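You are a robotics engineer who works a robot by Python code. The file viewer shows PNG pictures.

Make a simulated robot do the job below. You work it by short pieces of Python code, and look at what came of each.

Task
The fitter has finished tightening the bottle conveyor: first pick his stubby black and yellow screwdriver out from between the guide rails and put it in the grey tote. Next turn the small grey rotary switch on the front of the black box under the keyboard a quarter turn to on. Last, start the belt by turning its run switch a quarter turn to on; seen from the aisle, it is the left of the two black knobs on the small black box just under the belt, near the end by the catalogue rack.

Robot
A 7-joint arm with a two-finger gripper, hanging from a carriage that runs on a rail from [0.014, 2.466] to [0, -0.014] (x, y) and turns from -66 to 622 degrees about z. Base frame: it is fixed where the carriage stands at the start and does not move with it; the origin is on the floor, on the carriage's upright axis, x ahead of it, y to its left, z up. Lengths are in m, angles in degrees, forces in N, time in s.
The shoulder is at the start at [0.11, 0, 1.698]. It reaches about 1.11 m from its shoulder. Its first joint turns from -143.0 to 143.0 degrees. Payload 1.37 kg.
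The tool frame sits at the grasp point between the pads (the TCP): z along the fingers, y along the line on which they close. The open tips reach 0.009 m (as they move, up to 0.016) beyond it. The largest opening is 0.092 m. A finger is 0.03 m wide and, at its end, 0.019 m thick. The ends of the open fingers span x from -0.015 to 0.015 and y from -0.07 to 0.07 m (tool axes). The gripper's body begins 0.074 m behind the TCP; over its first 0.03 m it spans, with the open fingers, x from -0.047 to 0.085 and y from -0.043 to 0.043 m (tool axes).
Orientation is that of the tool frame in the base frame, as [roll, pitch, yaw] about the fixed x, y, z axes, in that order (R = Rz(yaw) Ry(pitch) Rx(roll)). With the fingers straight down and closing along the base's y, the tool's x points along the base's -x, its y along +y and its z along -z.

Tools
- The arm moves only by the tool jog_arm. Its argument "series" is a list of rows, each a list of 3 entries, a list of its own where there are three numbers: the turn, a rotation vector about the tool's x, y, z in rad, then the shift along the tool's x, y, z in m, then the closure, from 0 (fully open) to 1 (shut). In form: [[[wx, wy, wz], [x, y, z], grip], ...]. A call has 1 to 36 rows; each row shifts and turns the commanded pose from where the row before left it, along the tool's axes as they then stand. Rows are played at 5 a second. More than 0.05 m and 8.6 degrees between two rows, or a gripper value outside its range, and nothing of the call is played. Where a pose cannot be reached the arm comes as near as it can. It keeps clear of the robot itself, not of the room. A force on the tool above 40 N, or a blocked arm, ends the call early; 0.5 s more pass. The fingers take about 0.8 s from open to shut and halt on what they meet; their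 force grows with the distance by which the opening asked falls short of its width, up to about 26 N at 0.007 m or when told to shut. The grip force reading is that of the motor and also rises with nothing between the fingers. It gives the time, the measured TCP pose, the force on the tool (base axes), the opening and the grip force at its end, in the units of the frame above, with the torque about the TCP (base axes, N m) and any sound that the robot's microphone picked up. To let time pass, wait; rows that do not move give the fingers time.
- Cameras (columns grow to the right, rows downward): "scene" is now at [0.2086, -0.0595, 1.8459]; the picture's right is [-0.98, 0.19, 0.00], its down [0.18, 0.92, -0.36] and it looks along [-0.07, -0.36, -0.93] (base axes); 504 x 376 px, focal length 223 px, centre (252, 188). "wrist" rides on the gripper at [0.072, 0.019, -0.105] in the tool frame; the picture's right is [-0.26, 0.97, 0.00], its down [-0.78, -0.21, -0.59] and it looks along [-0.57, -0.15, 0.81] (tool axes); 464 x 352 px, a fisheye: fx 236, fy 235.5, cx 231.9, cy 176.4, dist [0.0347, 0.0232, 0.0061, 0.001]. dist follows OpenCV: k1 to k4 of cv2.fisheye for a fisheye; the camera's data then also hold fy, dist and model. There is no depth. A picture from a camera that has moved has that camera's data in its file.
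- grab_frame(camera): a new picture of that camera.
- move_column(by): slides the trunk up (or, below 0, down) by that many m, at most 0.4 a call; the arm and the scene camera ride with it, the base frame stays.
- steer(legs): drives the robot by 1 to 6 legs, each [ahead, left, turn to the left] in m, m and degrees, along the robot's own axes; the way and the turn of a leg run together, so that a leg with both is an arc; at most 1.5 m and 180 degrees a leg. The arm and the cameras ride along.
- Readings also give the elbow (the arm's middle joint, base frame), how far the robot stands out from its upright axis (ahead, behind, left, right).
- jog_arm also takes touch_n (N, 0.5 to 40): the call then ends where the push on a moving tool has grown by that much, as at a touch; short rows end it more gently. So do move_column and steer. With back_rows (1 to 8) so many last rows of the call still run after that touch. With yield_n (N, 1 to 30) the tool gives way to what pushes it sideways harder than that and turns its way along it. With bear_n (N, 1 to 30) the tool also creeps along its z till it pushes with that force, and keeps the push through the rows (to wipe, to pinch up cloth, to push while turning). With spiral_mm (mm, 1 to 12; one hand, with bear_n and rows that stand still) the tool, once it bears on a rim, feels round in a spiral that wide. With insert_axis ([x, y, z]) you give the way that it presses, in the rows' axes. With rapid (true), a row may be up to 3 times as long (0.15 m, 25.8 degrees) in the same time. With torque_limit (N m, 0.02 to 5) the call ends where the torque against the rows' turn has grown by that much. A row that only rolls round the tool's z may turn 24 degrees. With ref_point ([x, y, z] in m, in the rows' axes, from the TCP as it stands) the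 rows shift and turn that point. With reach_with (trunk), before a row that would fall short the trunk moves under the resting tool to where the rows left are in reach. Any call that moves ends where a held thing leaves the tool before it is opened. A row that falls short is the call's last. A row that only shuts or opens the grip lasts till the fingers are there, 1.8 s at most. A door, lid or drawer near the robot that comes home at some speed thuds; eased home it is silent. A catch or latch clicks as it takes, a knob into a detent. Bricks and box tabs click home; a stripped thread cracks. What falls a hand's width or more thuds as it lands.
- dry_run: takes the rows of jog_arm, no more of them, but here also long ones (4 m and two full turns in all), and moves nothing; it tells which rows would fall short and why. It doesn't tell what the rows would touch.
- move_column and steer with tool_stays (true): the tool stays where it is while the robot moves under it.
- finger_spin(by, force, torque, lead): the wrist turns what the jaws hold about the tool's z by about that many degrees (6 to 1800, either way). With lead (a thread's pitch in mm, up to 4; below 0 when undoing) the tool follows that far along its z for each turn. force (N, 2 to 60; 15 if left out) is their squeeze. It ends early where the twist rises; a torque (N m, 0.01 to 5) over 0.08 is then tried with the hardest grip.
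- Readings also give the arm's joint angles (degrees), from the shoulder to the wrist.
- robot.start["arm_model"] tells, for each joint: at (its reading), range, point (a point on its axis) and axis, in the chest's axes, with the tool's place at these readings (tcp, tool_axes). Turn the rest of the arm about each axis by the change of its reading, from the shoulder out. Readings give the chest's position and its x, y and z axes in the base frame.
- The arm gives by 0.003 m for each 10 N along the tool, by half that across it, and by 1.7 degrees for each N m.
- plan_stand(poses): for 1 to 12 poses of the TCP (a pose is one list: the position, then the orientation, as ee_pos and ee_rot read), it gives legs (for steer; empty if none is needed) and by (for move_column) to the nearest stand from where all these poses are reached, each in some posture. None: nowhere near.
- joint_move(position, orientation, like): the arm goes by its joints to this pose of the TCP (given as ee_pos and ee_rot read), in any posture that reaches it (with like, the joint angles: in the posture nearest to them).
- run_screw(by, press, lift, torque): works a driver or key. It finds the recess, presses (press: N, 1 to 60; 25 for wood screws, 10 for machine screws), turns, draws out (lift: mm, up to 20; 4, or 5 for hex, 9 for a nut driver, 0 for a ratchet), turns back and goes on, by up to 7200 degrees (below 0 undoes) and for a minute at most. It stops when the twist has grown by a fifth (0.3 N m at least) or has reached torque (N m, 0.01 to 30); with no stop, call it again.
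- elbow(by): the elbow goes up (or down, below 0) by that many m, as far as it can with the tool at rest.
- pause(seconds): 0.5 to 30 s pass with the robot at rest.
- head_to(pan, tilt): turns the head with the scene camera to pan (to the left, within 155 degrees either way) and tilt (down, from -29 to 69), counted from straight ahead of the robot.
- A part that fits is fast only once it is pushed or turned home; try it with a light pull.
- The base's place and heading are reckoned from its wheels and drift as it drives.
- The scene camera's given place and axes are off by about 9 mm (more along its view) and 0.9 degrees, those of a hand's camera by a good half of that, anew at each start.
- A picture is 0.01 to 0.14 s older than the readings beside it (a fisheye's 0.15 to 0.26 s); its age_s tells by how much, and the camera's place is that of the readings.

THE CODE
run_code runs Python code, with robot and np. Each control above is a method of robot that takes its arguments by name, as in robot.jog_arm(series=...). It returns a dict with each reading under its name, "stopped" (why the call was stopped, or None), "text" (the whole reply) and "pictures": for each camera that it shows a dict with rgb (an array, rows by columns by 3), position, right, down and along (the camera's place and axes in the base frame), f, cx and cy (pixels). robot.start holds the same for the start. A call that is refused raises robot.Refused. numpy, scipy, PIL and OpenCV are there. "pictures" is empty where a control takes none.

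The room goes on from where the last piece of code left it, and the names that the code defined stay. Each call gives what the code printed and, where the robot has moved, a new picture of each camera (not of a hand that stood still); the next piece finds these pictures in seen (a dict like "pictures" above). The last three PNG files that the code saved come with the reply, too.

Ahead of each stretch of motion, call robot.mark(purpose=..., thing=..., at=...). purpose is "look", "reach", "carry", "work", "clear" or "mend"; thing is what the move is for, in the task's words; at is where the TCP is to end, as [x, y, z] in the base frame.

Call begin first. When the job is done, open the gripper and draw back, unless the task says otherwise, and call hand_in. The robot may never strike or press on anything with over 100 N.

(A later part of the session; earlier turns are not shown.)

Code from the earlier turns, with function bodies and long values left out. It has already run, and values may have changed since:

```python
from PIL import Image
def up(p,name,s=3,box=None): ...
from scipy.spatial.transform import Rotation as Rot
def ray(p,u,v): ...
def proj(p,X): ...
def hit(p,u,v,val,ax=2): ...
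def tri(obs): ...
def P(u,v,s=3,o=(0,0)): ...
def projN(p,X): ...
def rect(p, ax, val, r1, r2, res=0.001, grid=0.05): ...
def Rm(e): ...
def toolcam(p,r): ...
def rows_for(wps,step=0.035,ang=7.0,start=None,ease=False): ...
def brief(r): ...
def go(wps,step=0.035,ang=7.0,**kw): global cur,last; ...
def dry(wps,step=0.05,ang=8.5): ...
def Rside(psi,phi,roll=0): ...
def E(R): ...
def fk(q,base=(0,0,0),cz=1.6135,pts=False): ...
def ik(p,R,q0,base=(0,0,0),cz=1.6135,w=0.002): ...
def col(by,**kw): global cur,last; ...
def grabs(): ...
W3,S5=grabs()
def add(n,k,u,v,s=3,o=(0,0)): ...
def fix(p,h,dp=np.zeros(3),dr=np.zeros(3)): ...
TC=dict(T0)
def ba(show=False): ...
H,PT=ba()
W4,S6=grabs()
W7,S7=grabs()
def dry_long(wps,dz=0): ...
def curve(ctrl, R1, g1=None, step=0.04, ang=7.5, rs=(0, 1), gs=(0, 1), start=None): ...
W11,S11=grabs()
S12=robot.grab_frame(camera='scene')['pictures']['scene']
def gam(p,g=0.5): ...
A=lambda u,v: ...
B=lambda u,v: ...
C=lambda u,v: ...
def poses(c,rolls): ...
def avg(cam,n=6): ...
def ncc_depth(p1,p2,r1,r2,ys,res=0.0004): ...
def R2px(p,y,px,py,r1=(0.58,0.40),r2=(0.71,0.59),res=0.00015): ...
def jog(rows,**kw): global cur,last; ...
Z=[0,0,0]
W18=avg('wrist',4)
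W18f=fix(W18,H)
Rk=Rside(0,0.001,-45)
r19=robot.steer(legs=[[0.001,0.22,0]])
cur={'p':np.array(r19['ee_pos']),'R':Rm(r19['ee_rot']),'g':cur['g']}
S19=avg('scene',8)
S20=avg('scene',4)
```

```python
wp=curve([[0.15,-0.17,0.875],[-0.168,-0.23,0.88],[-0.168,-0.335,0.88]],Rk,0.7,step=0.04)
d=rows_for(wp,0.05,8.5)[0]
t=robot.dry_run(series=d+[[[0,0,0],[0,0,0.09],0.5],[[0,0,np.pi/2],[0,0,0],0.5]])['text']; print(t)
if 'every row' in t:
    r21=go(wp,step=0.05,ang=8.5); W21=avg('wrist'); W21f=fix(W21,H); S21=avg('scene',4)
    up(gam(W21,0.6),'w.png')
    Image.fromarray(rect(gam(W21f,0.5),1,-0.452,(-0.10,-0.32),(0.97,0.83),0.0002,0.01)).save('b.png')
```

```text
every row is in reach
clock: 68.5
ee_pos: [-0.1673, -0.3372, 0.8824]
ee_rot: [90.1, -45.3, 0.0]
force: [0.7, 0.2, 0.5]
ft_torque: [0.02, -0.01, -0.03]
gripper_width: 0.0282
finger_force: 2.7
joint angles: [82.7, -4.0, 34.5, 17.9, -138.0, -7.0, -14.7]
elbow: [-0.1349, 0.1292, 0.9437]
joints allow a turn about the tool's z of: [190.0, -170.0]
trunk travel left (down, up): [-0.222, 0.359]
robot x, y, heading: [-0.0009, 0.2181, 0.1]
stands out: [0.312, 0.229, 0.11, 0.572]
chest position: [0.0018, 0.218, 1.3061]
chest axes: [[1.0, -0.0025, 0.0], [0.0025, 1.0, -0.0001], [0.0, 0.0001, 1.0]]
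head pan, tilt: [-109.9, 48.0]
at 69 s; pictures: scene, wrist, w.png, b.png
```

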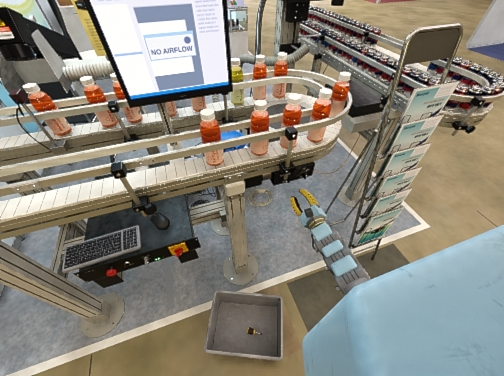

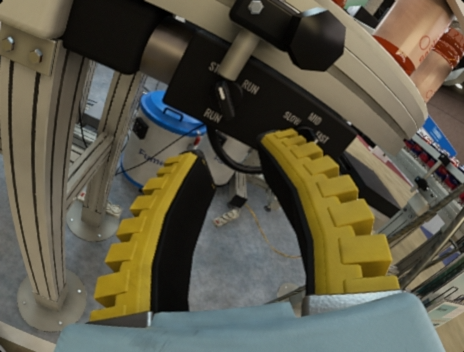

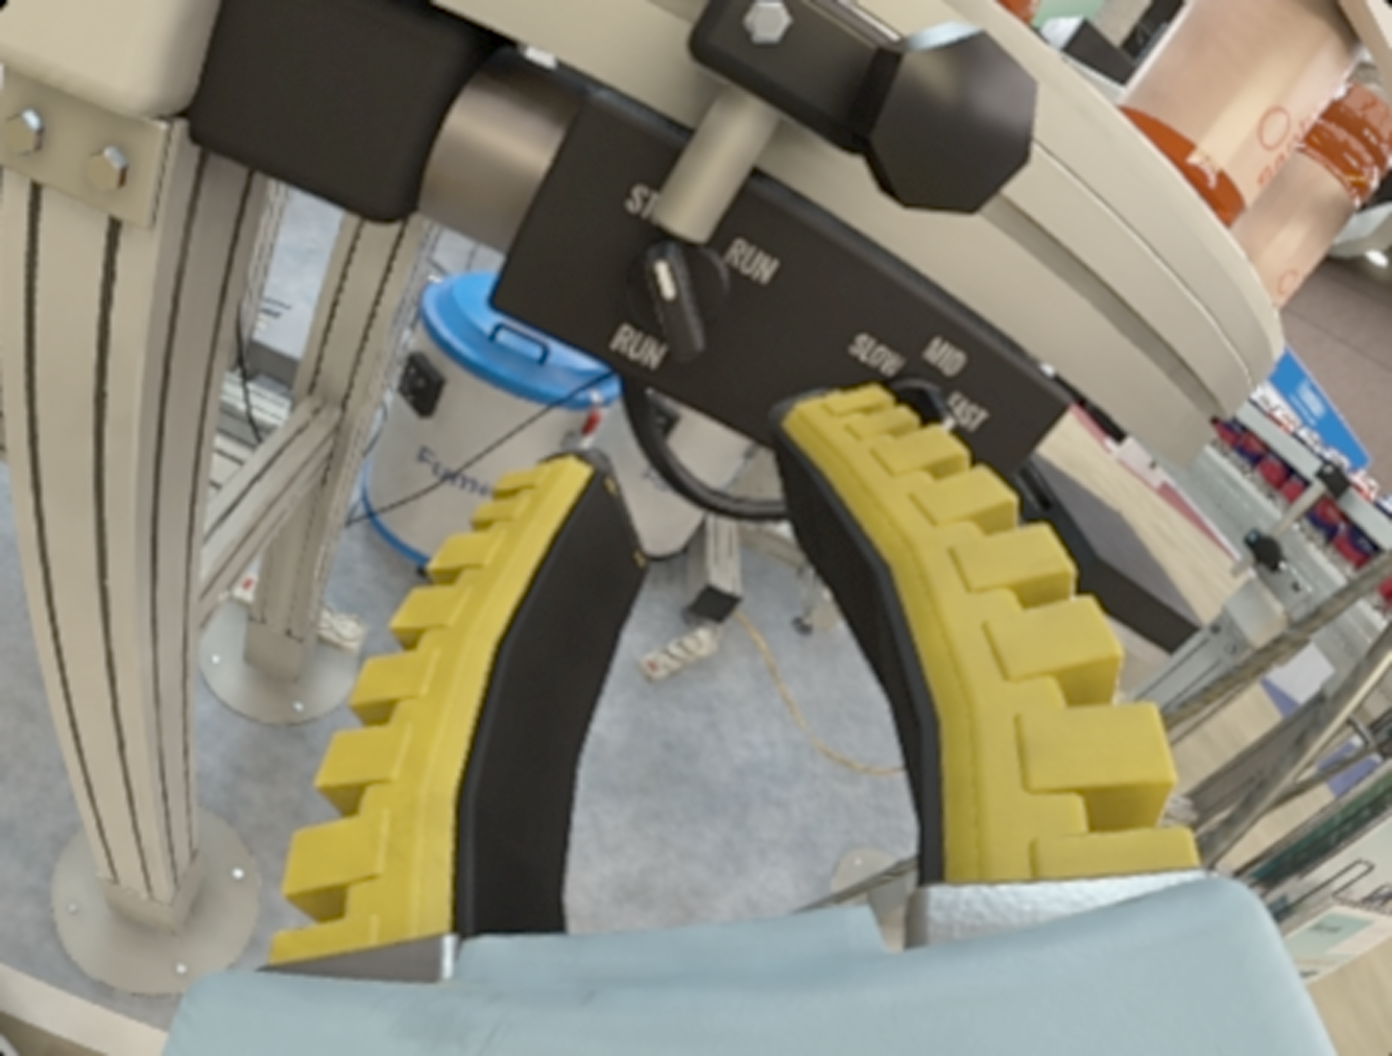

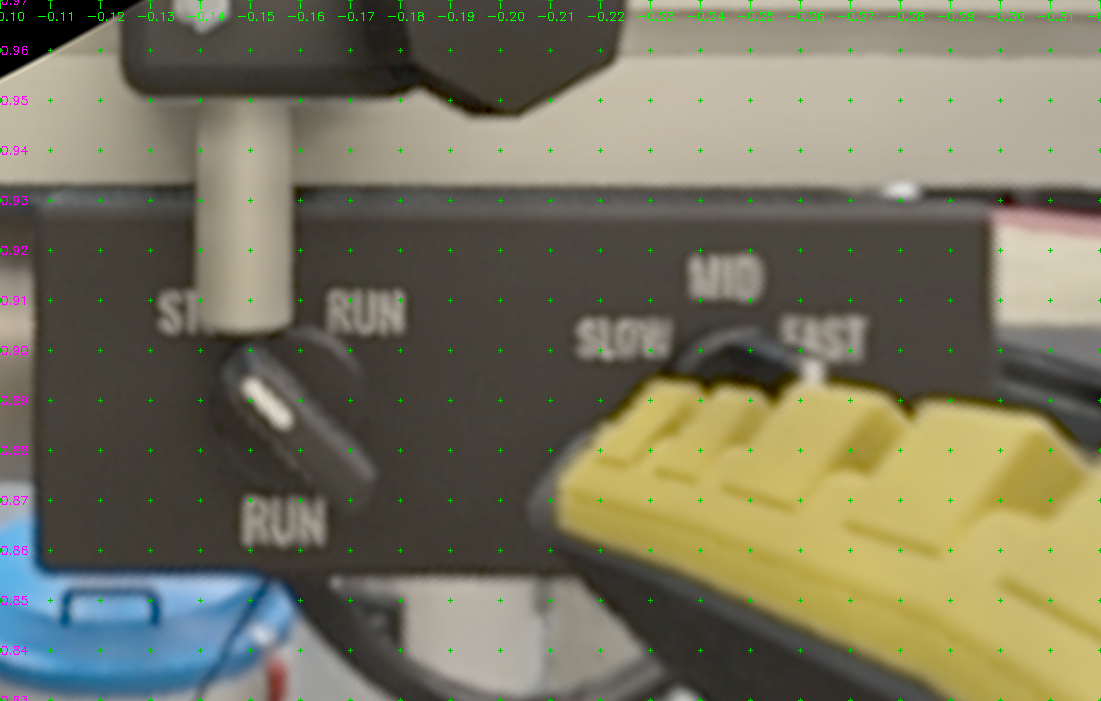

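```python
robot.mark(purpose='reach',thing='run switch',at=[-0.169,-0.428,0.877])
r22=go(curve([[-0.169,-0.398,0.877]],Rk,0.72,step=0.03),step=0.05)
W22=avg('wrist',8); W22f=fix(W22,H); S22=avg('scene',6)
print(W21f['position'],W22f['position'],toolcam(W21,r21)['position'],toolcam(W22,r22)['position'])
Image.fromarray(rect(gam(W22f,0.5),1,-0.452,(-0.10,-0.32),(0.97,0.83),0.0002,0.01)).save('b.png')
up(gam(W22,0.45),'a.png',8,(160,50,300,190))
Image.fromarray(rect(gam(S22,0.5),2,0.885,(-0.08,-0.26),(-0.53,-0.35),0.0002,0.01)).save('c.png')
```

```text
clock: 70.7
ee_pos: [-0.1688, -0.3951, 0.8767]
ee_rot: [89.9, -44.9, 0.1]
force: [0.1, 0.1, 0.3]
ft_torque: [-0.01, -0.01, 0.02]
gripper_width: 0.0266
finger_force: 2.6
joint angles: [65.5, -2.9, 34.5, 12.5, -139.6, -8.4, -9.1]
elbow: [-0.1213, 0.0689, 0.9446]
joints allow a turn about the tool's z of: [190.0, -170.0]
trunk travel left (down, up): [-0.222, 0.359]
robot x, y, heading: [-0.0009, 0.2182, 0.1]
stands out: [0.312, 0.233, 0.102, 0.631]
chest position: [0.0019, 0.2182, 1.3061]
chest axes: [[1.0, -0.0025, 0.0], [0.0025, 1.0, 0.0], [0.0, 0.0, 1.0]]
head pan, tilt: [-109.9, 48.0]
[-0.1311 -0.2387  0.9467] [-0.1322 -0.298   0.9389] [ 0.0723  0.0223 -0.1051] [ 0.0712  0.0212 -0.1036]
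at 71 s; pictures: scene, wrist, b.png, a.png, c.png
```

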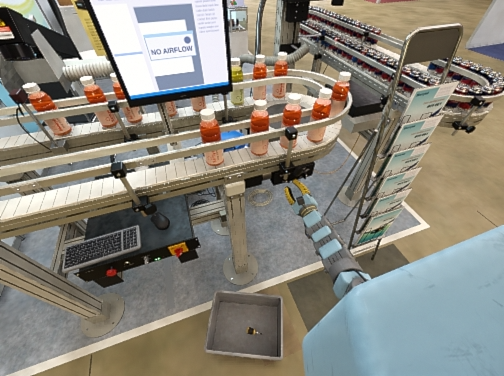

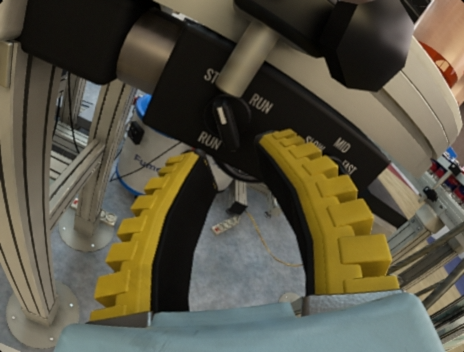

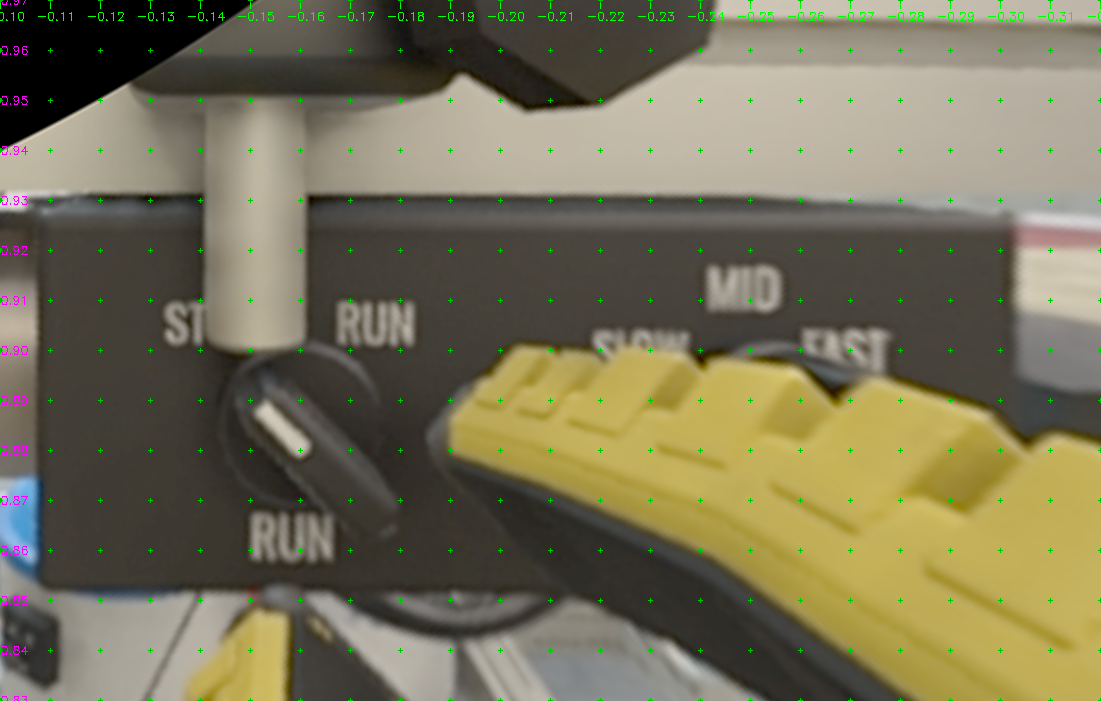

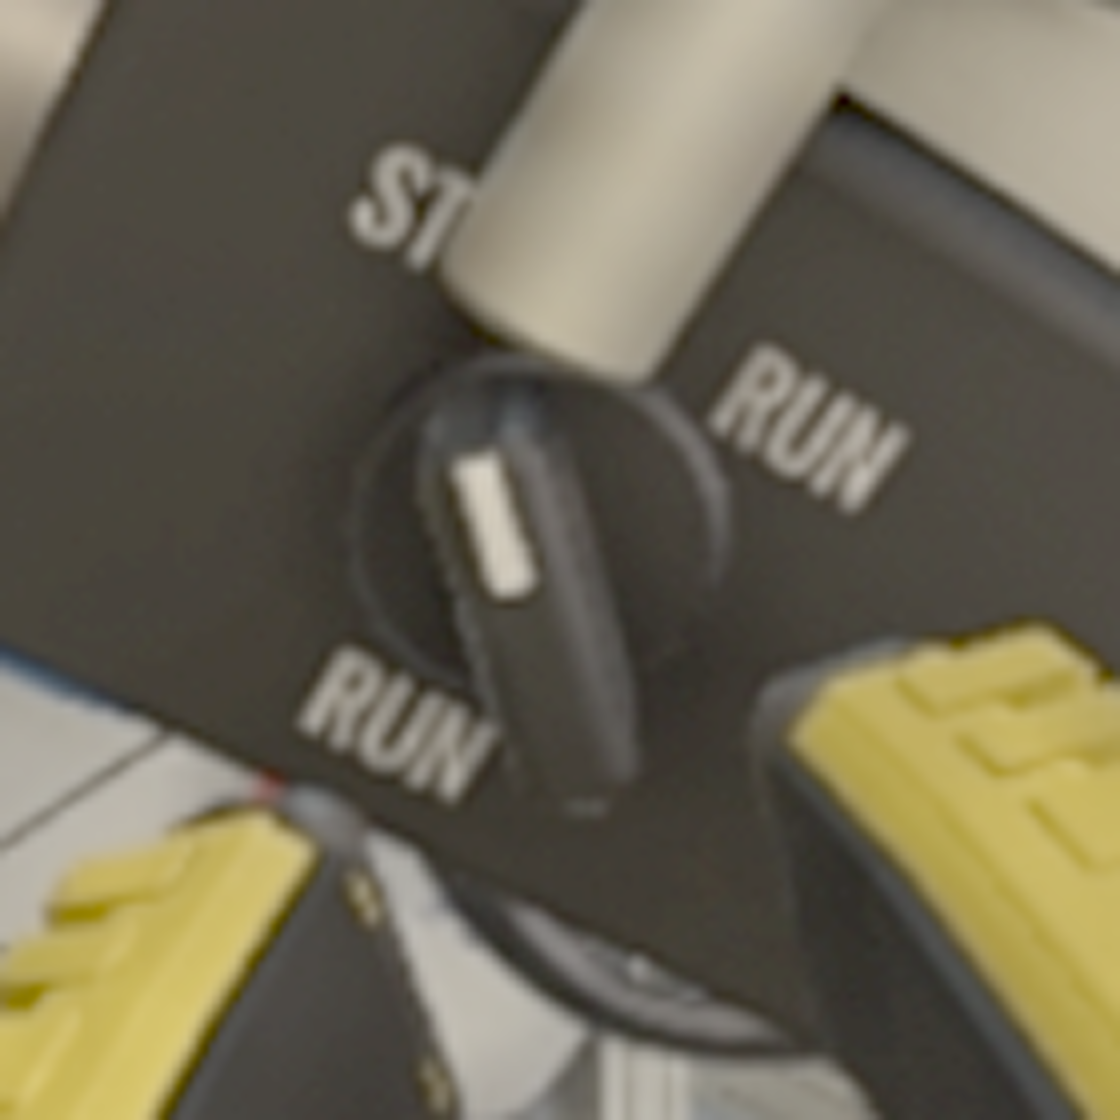

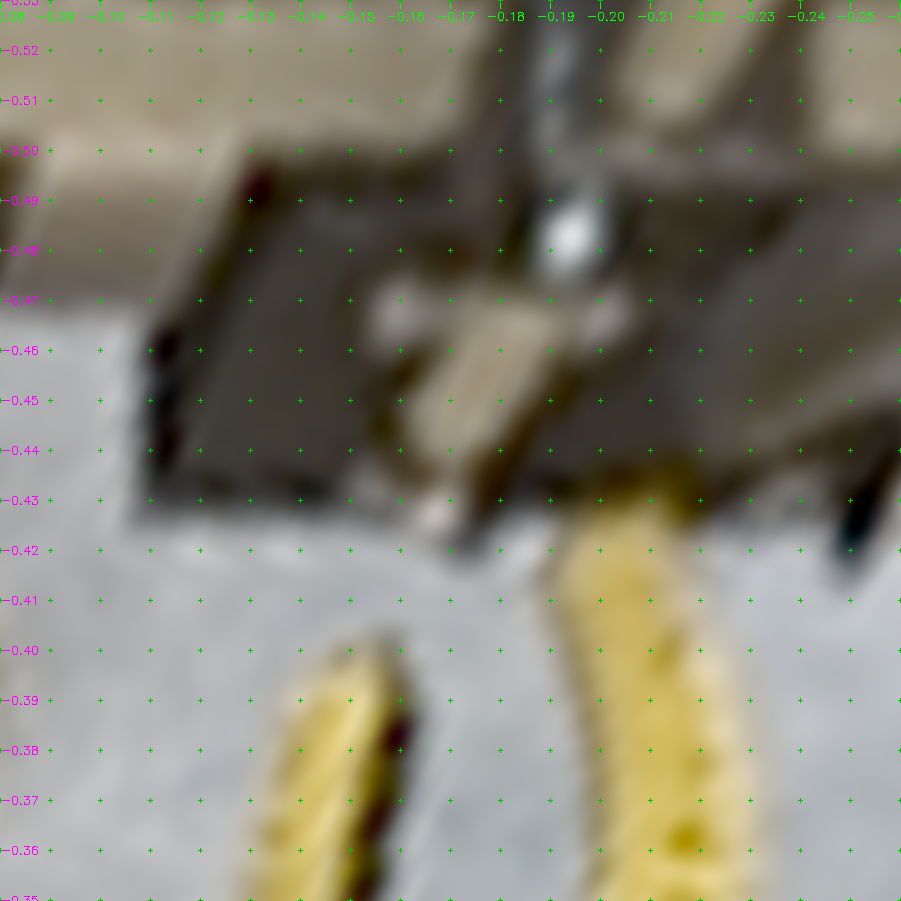

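```python
d=np.array([-0.0015,-0.0017,0.029])/4
r23=jog([[Z,d.tolist(),0.75]]*4,touch_n=3)
W23=avg('wrist',8); W23f=fix(W23,H)
print(W23f['position'],toolcam(W23,r23)['position'])
Image.fromarray(rect(gam(W23f,0.5),1,-0.452,(-0.10,-0.32),(0.97,0.83),0.0002,0.01)).save('b.png')
up(gam(W23,0.45),'a.png',8,(160,70,300,210))
t=fix(TC,H); t['rgb']=gam(W23,0.45)['rgb']
Image.fromarray(np.hstack([rect(t,2,z,(-0.03,0.05),(-0.04,0.04),0.00015,0.01) for z in (0.021,-0.003)])).save('c.png')
```

```text
clock: 72.4
ee_pos: [-0.171, -0.4253, 0.8731]
ee_rot: [89.9, -44.9, 0.2]
force: [0.1, -0.5, -0.2]
ft_torque: [-0.01, -0.02, 0.04]
gripper_width: 0.0244
finger_force: 2.6
joint angles: [54.3, -2.3, 34.6, 8.6, -141.9, -9.7, -3.0]
elbow: [-0.1057, 0.0303, 0.9463]
joints allow a turn about the tool's z of: [200.0, -170.0]
trunk travel left (down, up): [-0.222, 0.359]
robot x, y, heading: [-0.0009, 0.2182, 0.1]
stands out: [0.312, 0.234, 0.108, 0.66]
chest position: [0.0019, 0.2183, 1.3061]
chest axes: [[1.0, -0.0025, 0.0], [0.0025, 1.0, 0.0001], [0.0, -0.0001, 1.0]]
head pan, tilt: [-109.9, 48.0]
[-0.1327 -0.3286  0.9374] [ 0.074   0.0213 -0.1031]
at 72 s; pictures: scene, wrist, b.png, a.png, c.png
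```

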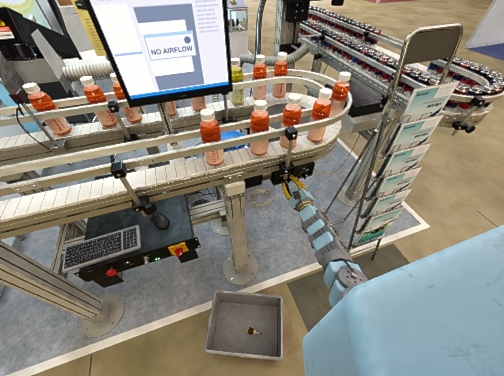

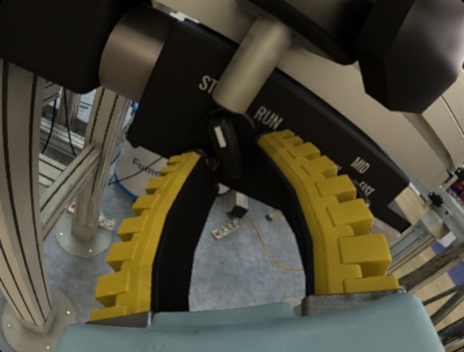

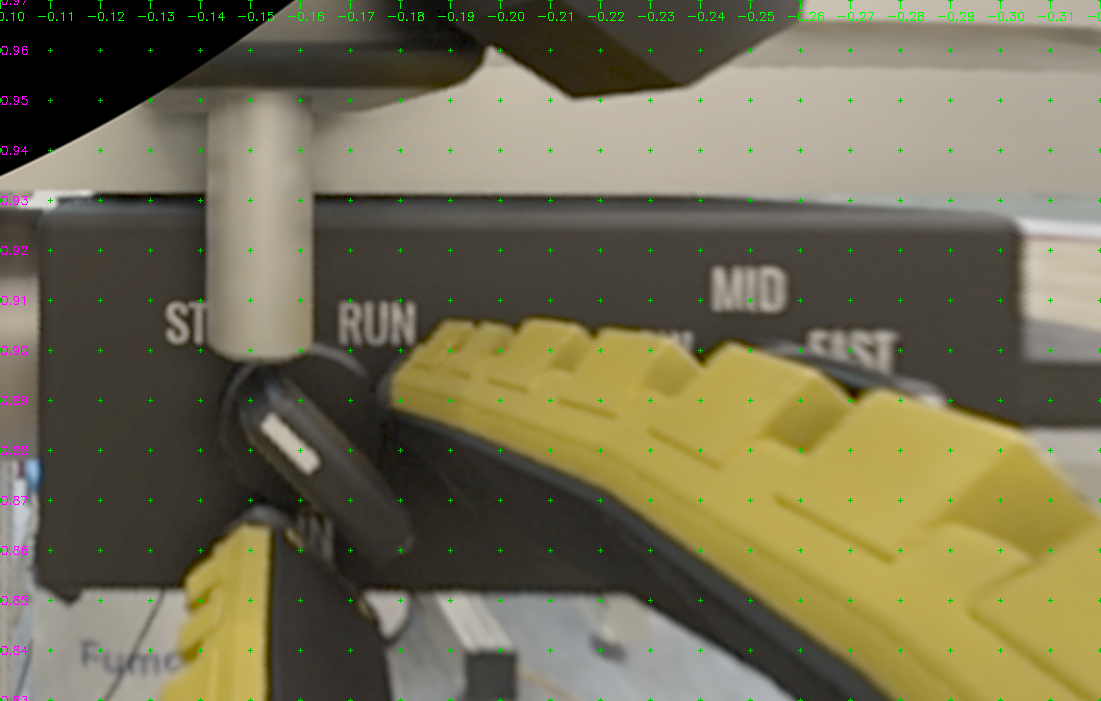

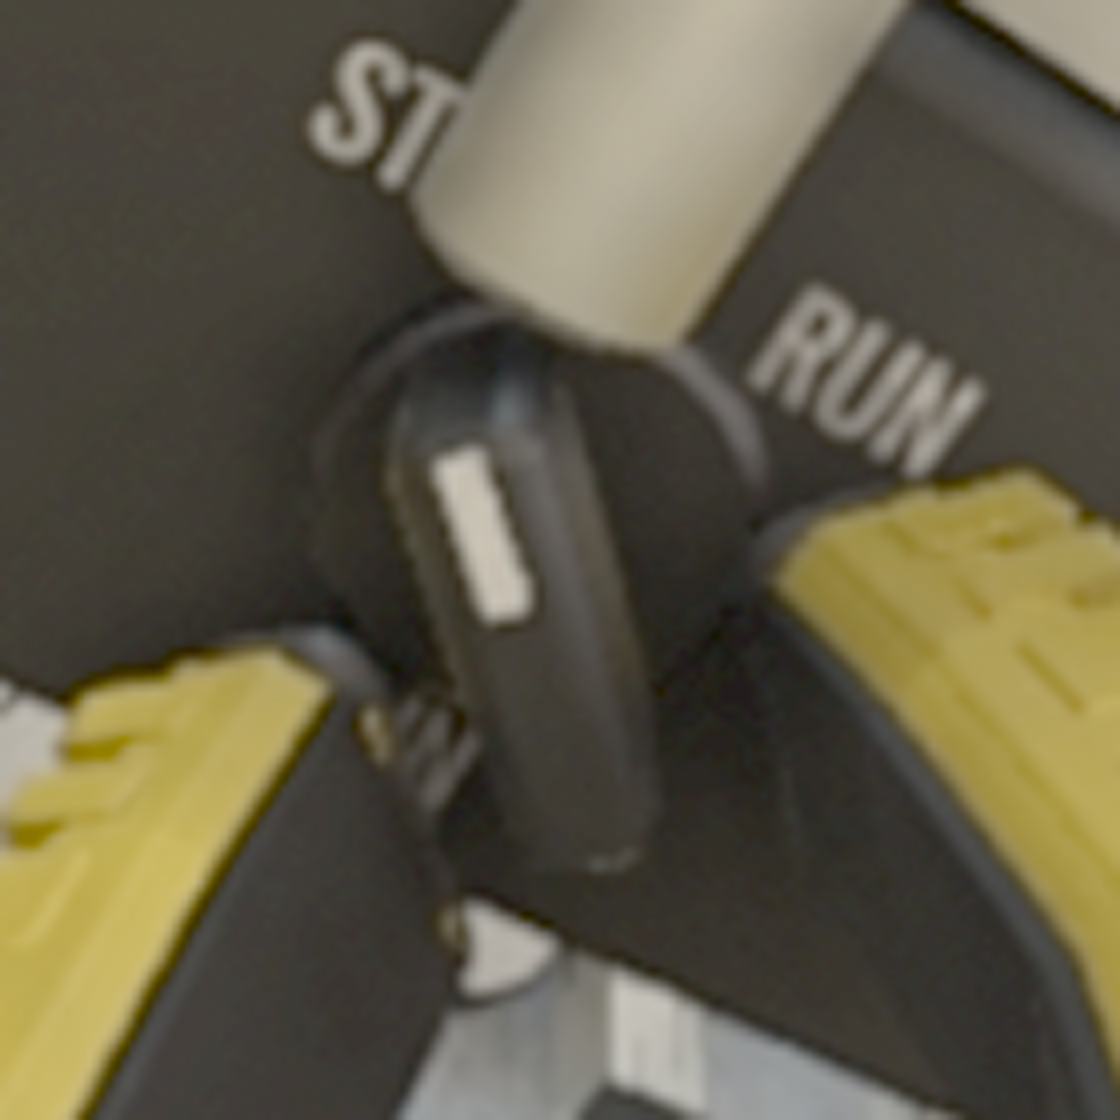

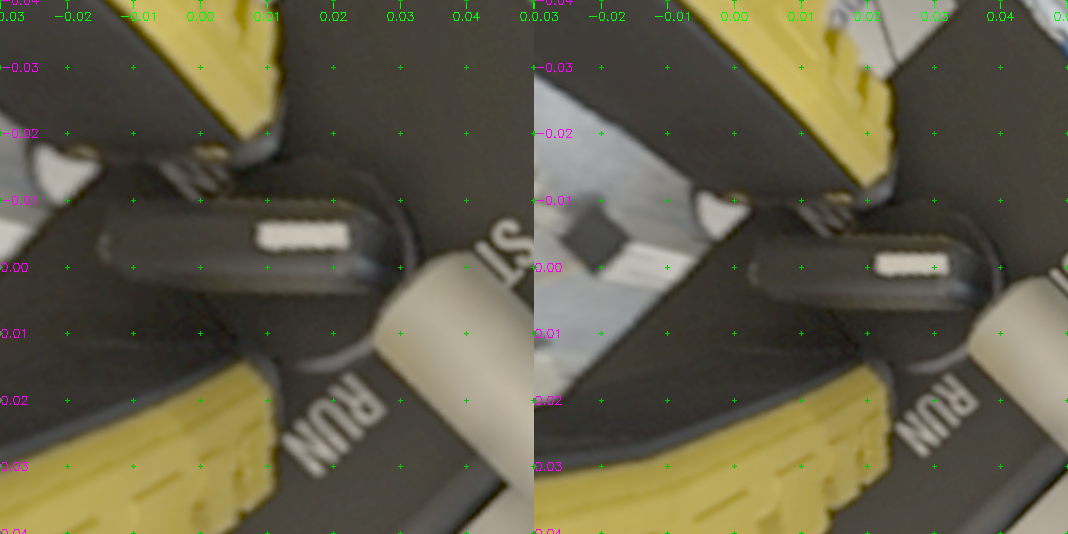

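```python
robot.mark(purpose='work',thing='run switch',at=[-0.145,-0.425,0.874])
r24=jog([[Z,[0,0,-0.0007],0.84],[Z,Z,1.0]])
W24=avg('wrist',4); up(gam(W24,0.45),'a.png',8,(160,70,300,210))
ref=np.array([0.0178,-0.0002,0])
rows=[[[0,0,np.radians(a)],(ref-Rot.from_rotvec([0,0,np.radians(a)]).apply(ref)).tolist(),1.0] for a in [7.5]*12]
print(robot.dry_run(series=rows)['text'])
```

```text
clock: 73.3
ee_pos: [-0.1712, -0.4242, 0.8736]
ee_rot: [89.9, -44.9, 0.2]
force: [-0.5, 4.5, 2.1]
ft_torque: [0.0, 0.02, -0.01]
gripper_width: 0.0026
finger_force: 26.1
joint angles: [54.6, -2.4, 34.6, 8.7, -141.7, -9.7, -3.2]
elbow: [-0.1066, 0.0345, 0.946]
joints allow a turn about the tool's z of: [210.0, -170.0]
trunk travel left (down, up): [-0.222, 0.359]
robot x, y, heading: [-0.0009, 0.2182, 0.1]
stands out: [0.312, 0.235, 0.108, 0.658]
chest position: [0.0018, 0.2186, 1.3061]
chest axes: [[1.0, -0.0025, -0.0001], [0.0025, 1.0, 0.0004], [0.0001, -0.0004, 1.0]]
head pan, tilt: [-109.9, 48.0]
every row is in reach
at 73 s; pictures: scene, wrist, a.png
```

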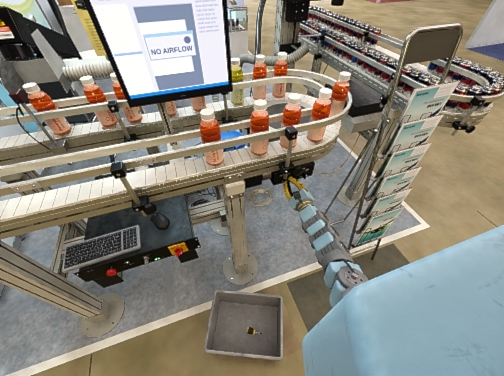

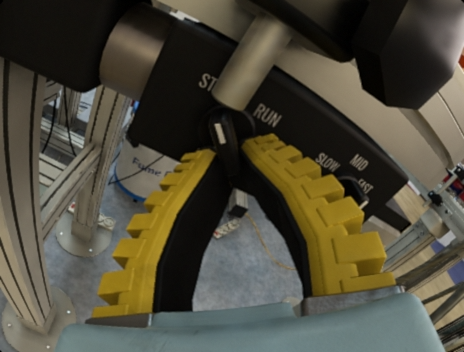

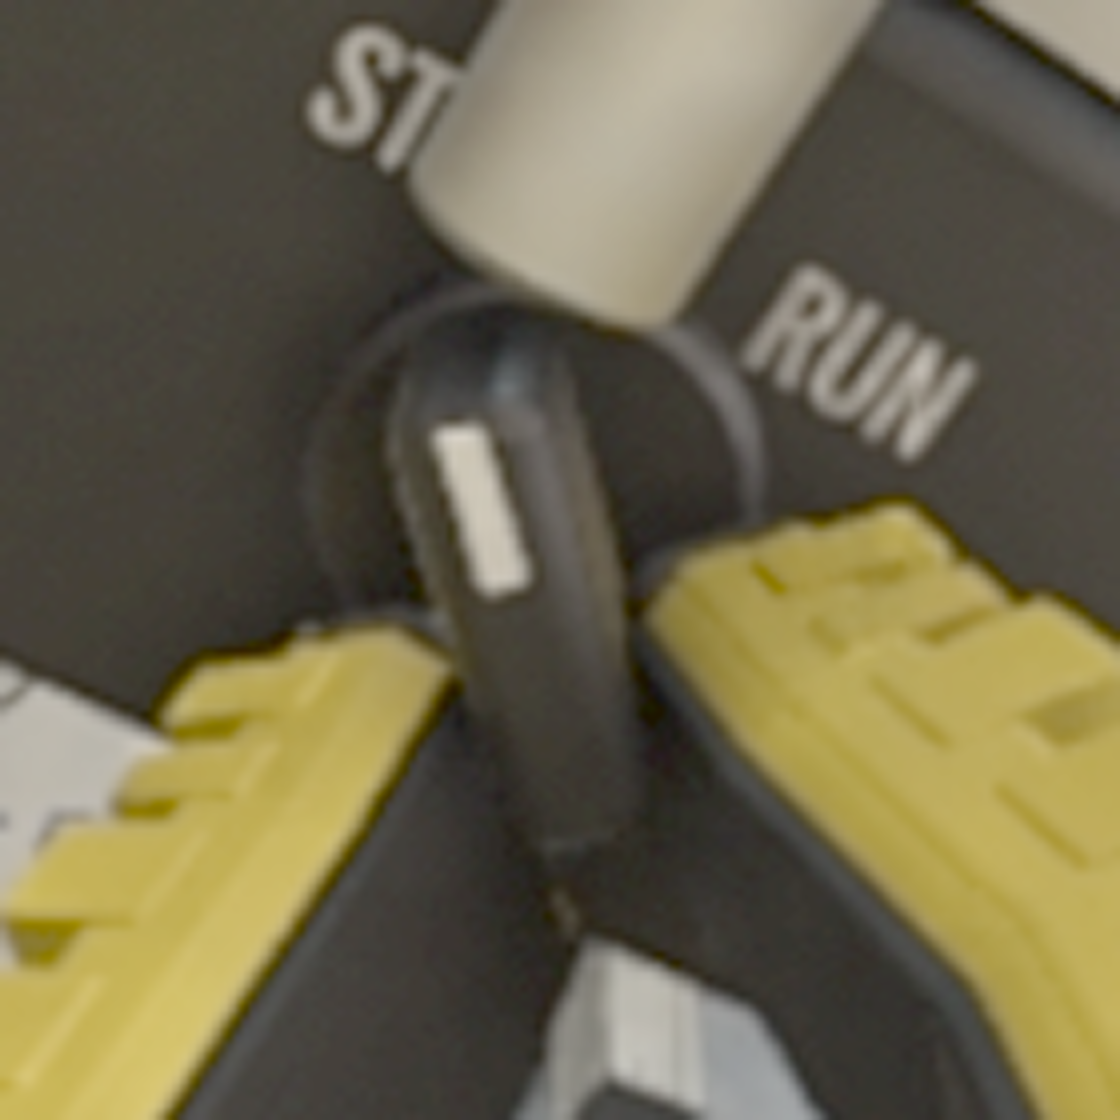

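```python
st=[3,6]+[8]*9+[6,3]; print(sum(st))
rows=[[[0,0,np.radians(a)],(ref-Rot.from_rotvec([0,0,np.radians(a)]).apply(ref)).tolist(),1.0] for a in st]
r25=jog(rows,torque_limit=0.6)
W25=robot.grab_frame(camera='wrist')['pictures']['wrist']; up(gam(W25,0.45),'a.png',6,(130,50,320,220))
Image.fromarray(rect(gam(fix(W25,H),0.5),1,-0.446,(-0.08,-0.30),(0.97,0.83),0.0002,0.01)).save('b.png')
```

```text
90
clock: 76.2
ee_pos: [-0.1447, -0.4249, 0.8734]
ee_rot: [-89.7, -45.5, 180.0]
force: [-1.8, 4.5, 1.8]
ft_torque: [-0.07, 0.11, -0.09]
gripper_width: 0.0025
finger_force: 26.4
joint angles: [49.2, -5.2, 35.8, 10.1, -116.0, -8.9, 68.6]
elbow: [-0.1107, 0.0348, 0.9552]
joints allow a turn about the tool's z of: [100.0, -260.0]
trunk travel left (down, up): [-0.222, 0.359]
robot x, y, heading: [-0.001, 0.2182, 0.1]
stands out: [0.312, 0.234, 0.117, 0.658]
chest position: [-0.0003, 0.2179, 1.305]
chest axes: [[1.0, -0.0026, -0.0001], [0.0026, 1.0, 0.0005], [0.0001, -0.0005, 1.0]]
head pan, tilt: [-109.9, 48.0]
heard: click
at 77 s; pictures: scene, wrist, a.png, b.png
```

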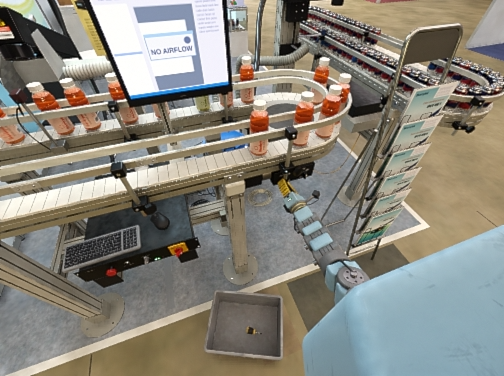

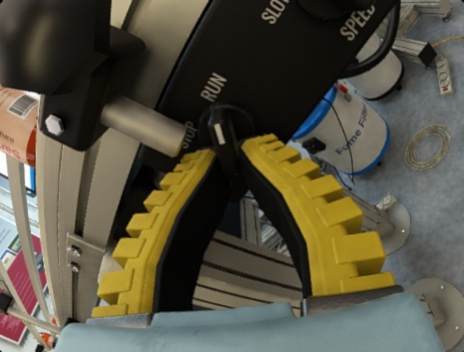

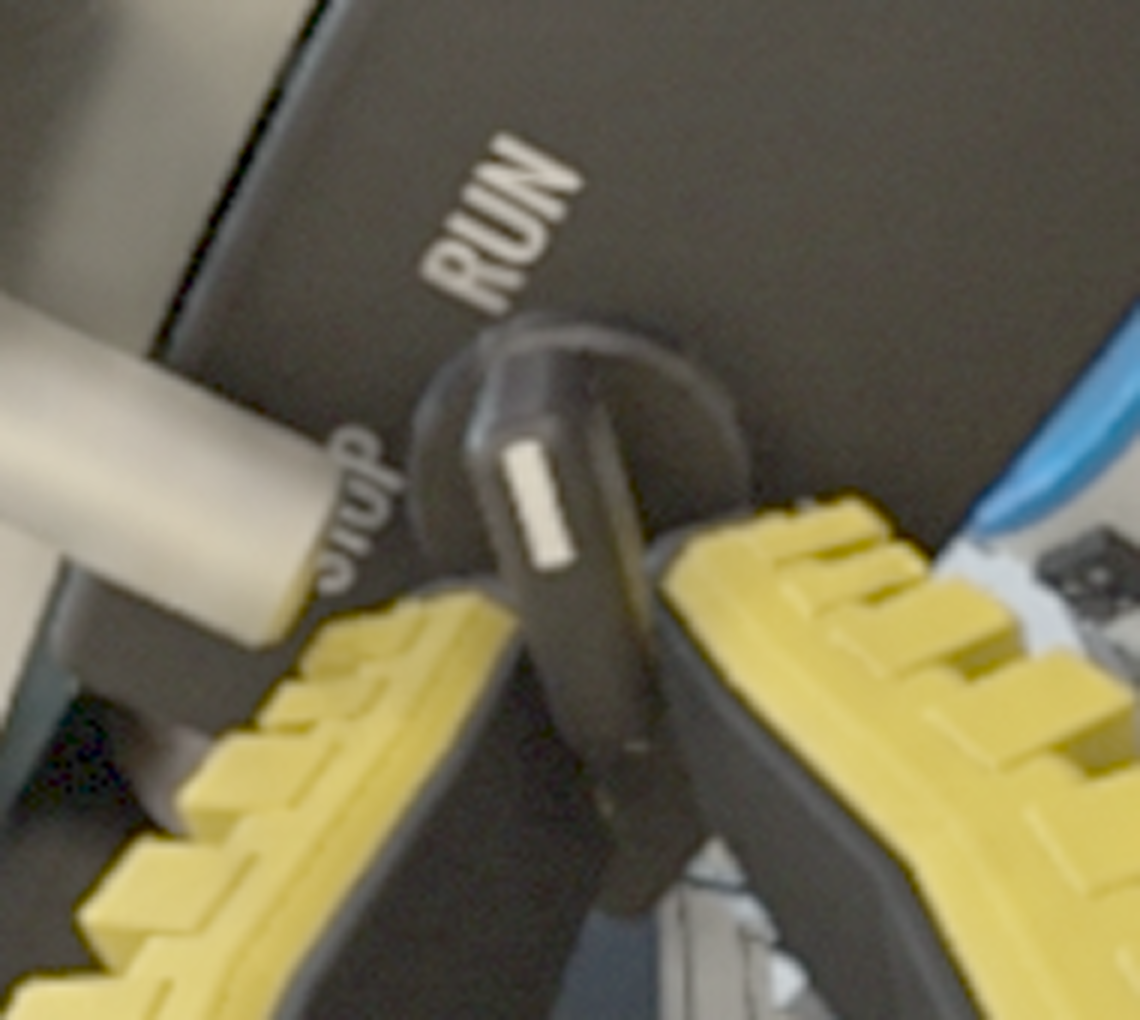

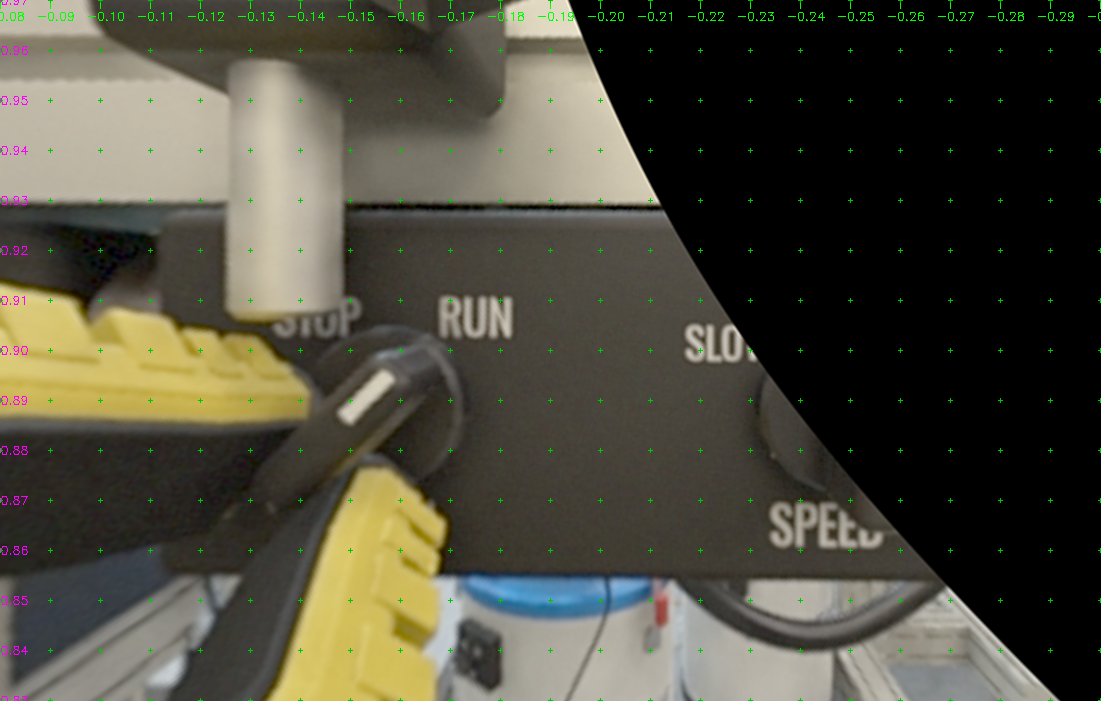

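```python
robot.mark(purpose='clear',thing='run switch',at=[-0.145,-0.28,0.873])
rows=[[Z,Z,0.78],[Z,[-0.002,0,-0.012],0.78],[Z,[0,0,-0.025],0.78],[Z,[0,0,-0.035],0.75],[Z,[0,0,-0.035],0.5],[Z,[0,0,-0.025],0.25],[Z,[0,0,-0.012],0.0]]
t=robot.dry_run(series=rows)['text']; print(t)
if 'every row' in t:
    r26=jog(rows)
    W26,S26=grabs()
    Image.fromarray(rect(gam(fix(W26,H),0.5),1,-0.446,(-0.08,-0.32),(0.97,0.83),0.00025,0.02)).save('b.png'); up(S26,'s.png')
```

```text
every row is in reach
clock: 80.3
ee_pos: [-0.1436, -0.2813, 0.8715]
ee_rot: [-89.9, -45.2, 179.8]
force: [0.6, -0.1, 0.5]
ft_torque: [-0.02, 0.0, -0.01]
gripper_width: 0.0914
finger_force: 0.0
joint angles: [92.0, -6.4, 34.5, 21.7, -124.4, -6.9, 58.2]
elbow: [-0.1251, 0.1846, 0.9378]
joints allow a turn about the tool's z of: [120.0, -250.0]
trunk travel left (down, up): [-0.222, 0.359]
robot x, y, heading: [-0.0009, 0.2181, 0.1]
stands out: [0.312, 0.232, 0.15, 0.51]
chest position: [0.0016, 0.2184, 1.3059]
chest axes: [[1.0, -0.0025, 0.0], [0.0025, 1.0, -0.0001], [0.0, 0.0001, 1.0]]
head pan, tilt: [-109.9, 48.0]
at 81 s; pictures: scene, wrist, b.png, s.png
```

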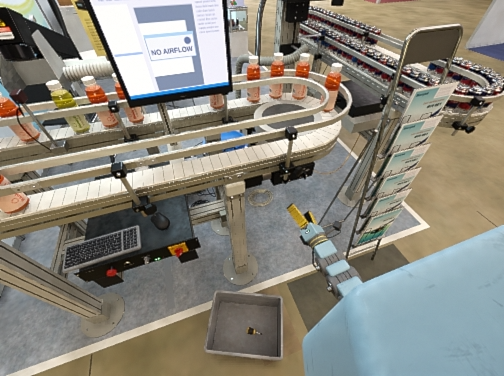

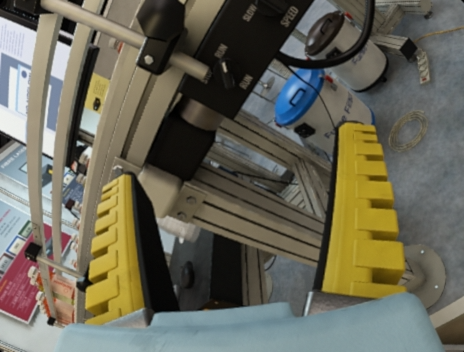

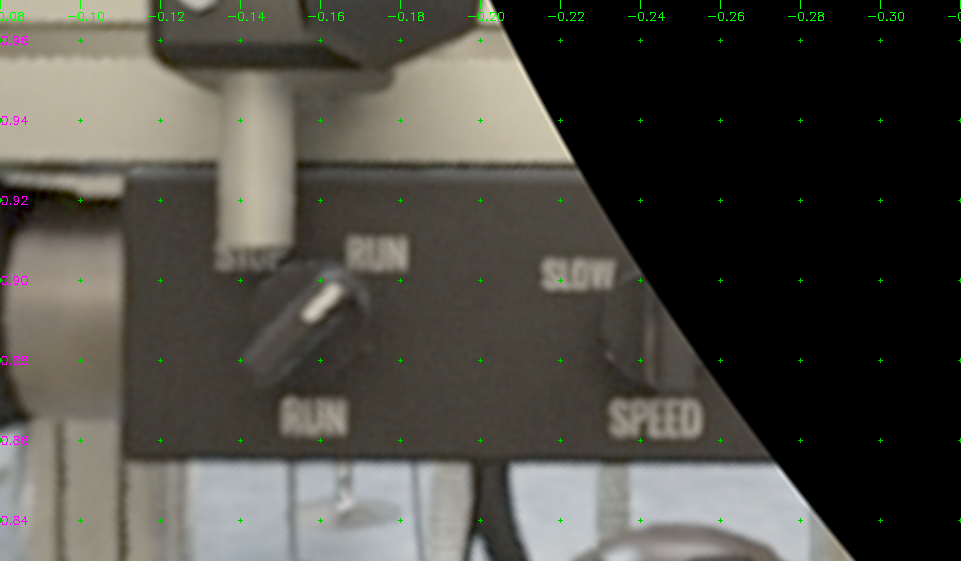

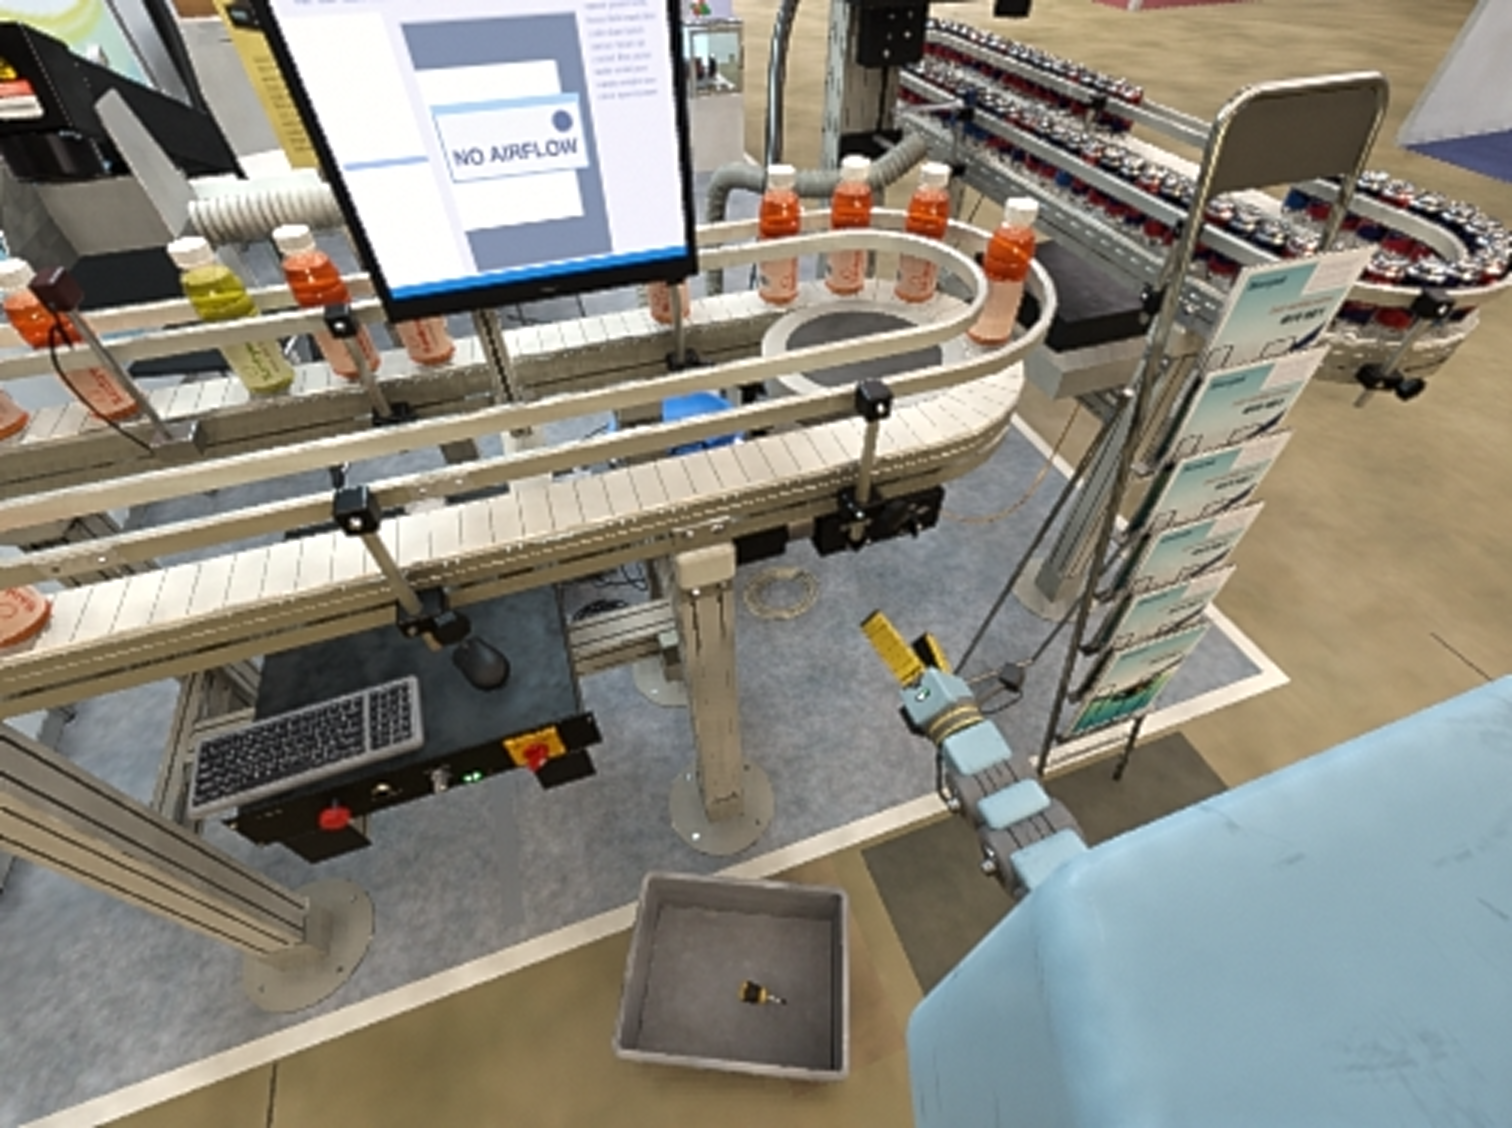

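Request:
hand_in()

```text
Handed in.
```

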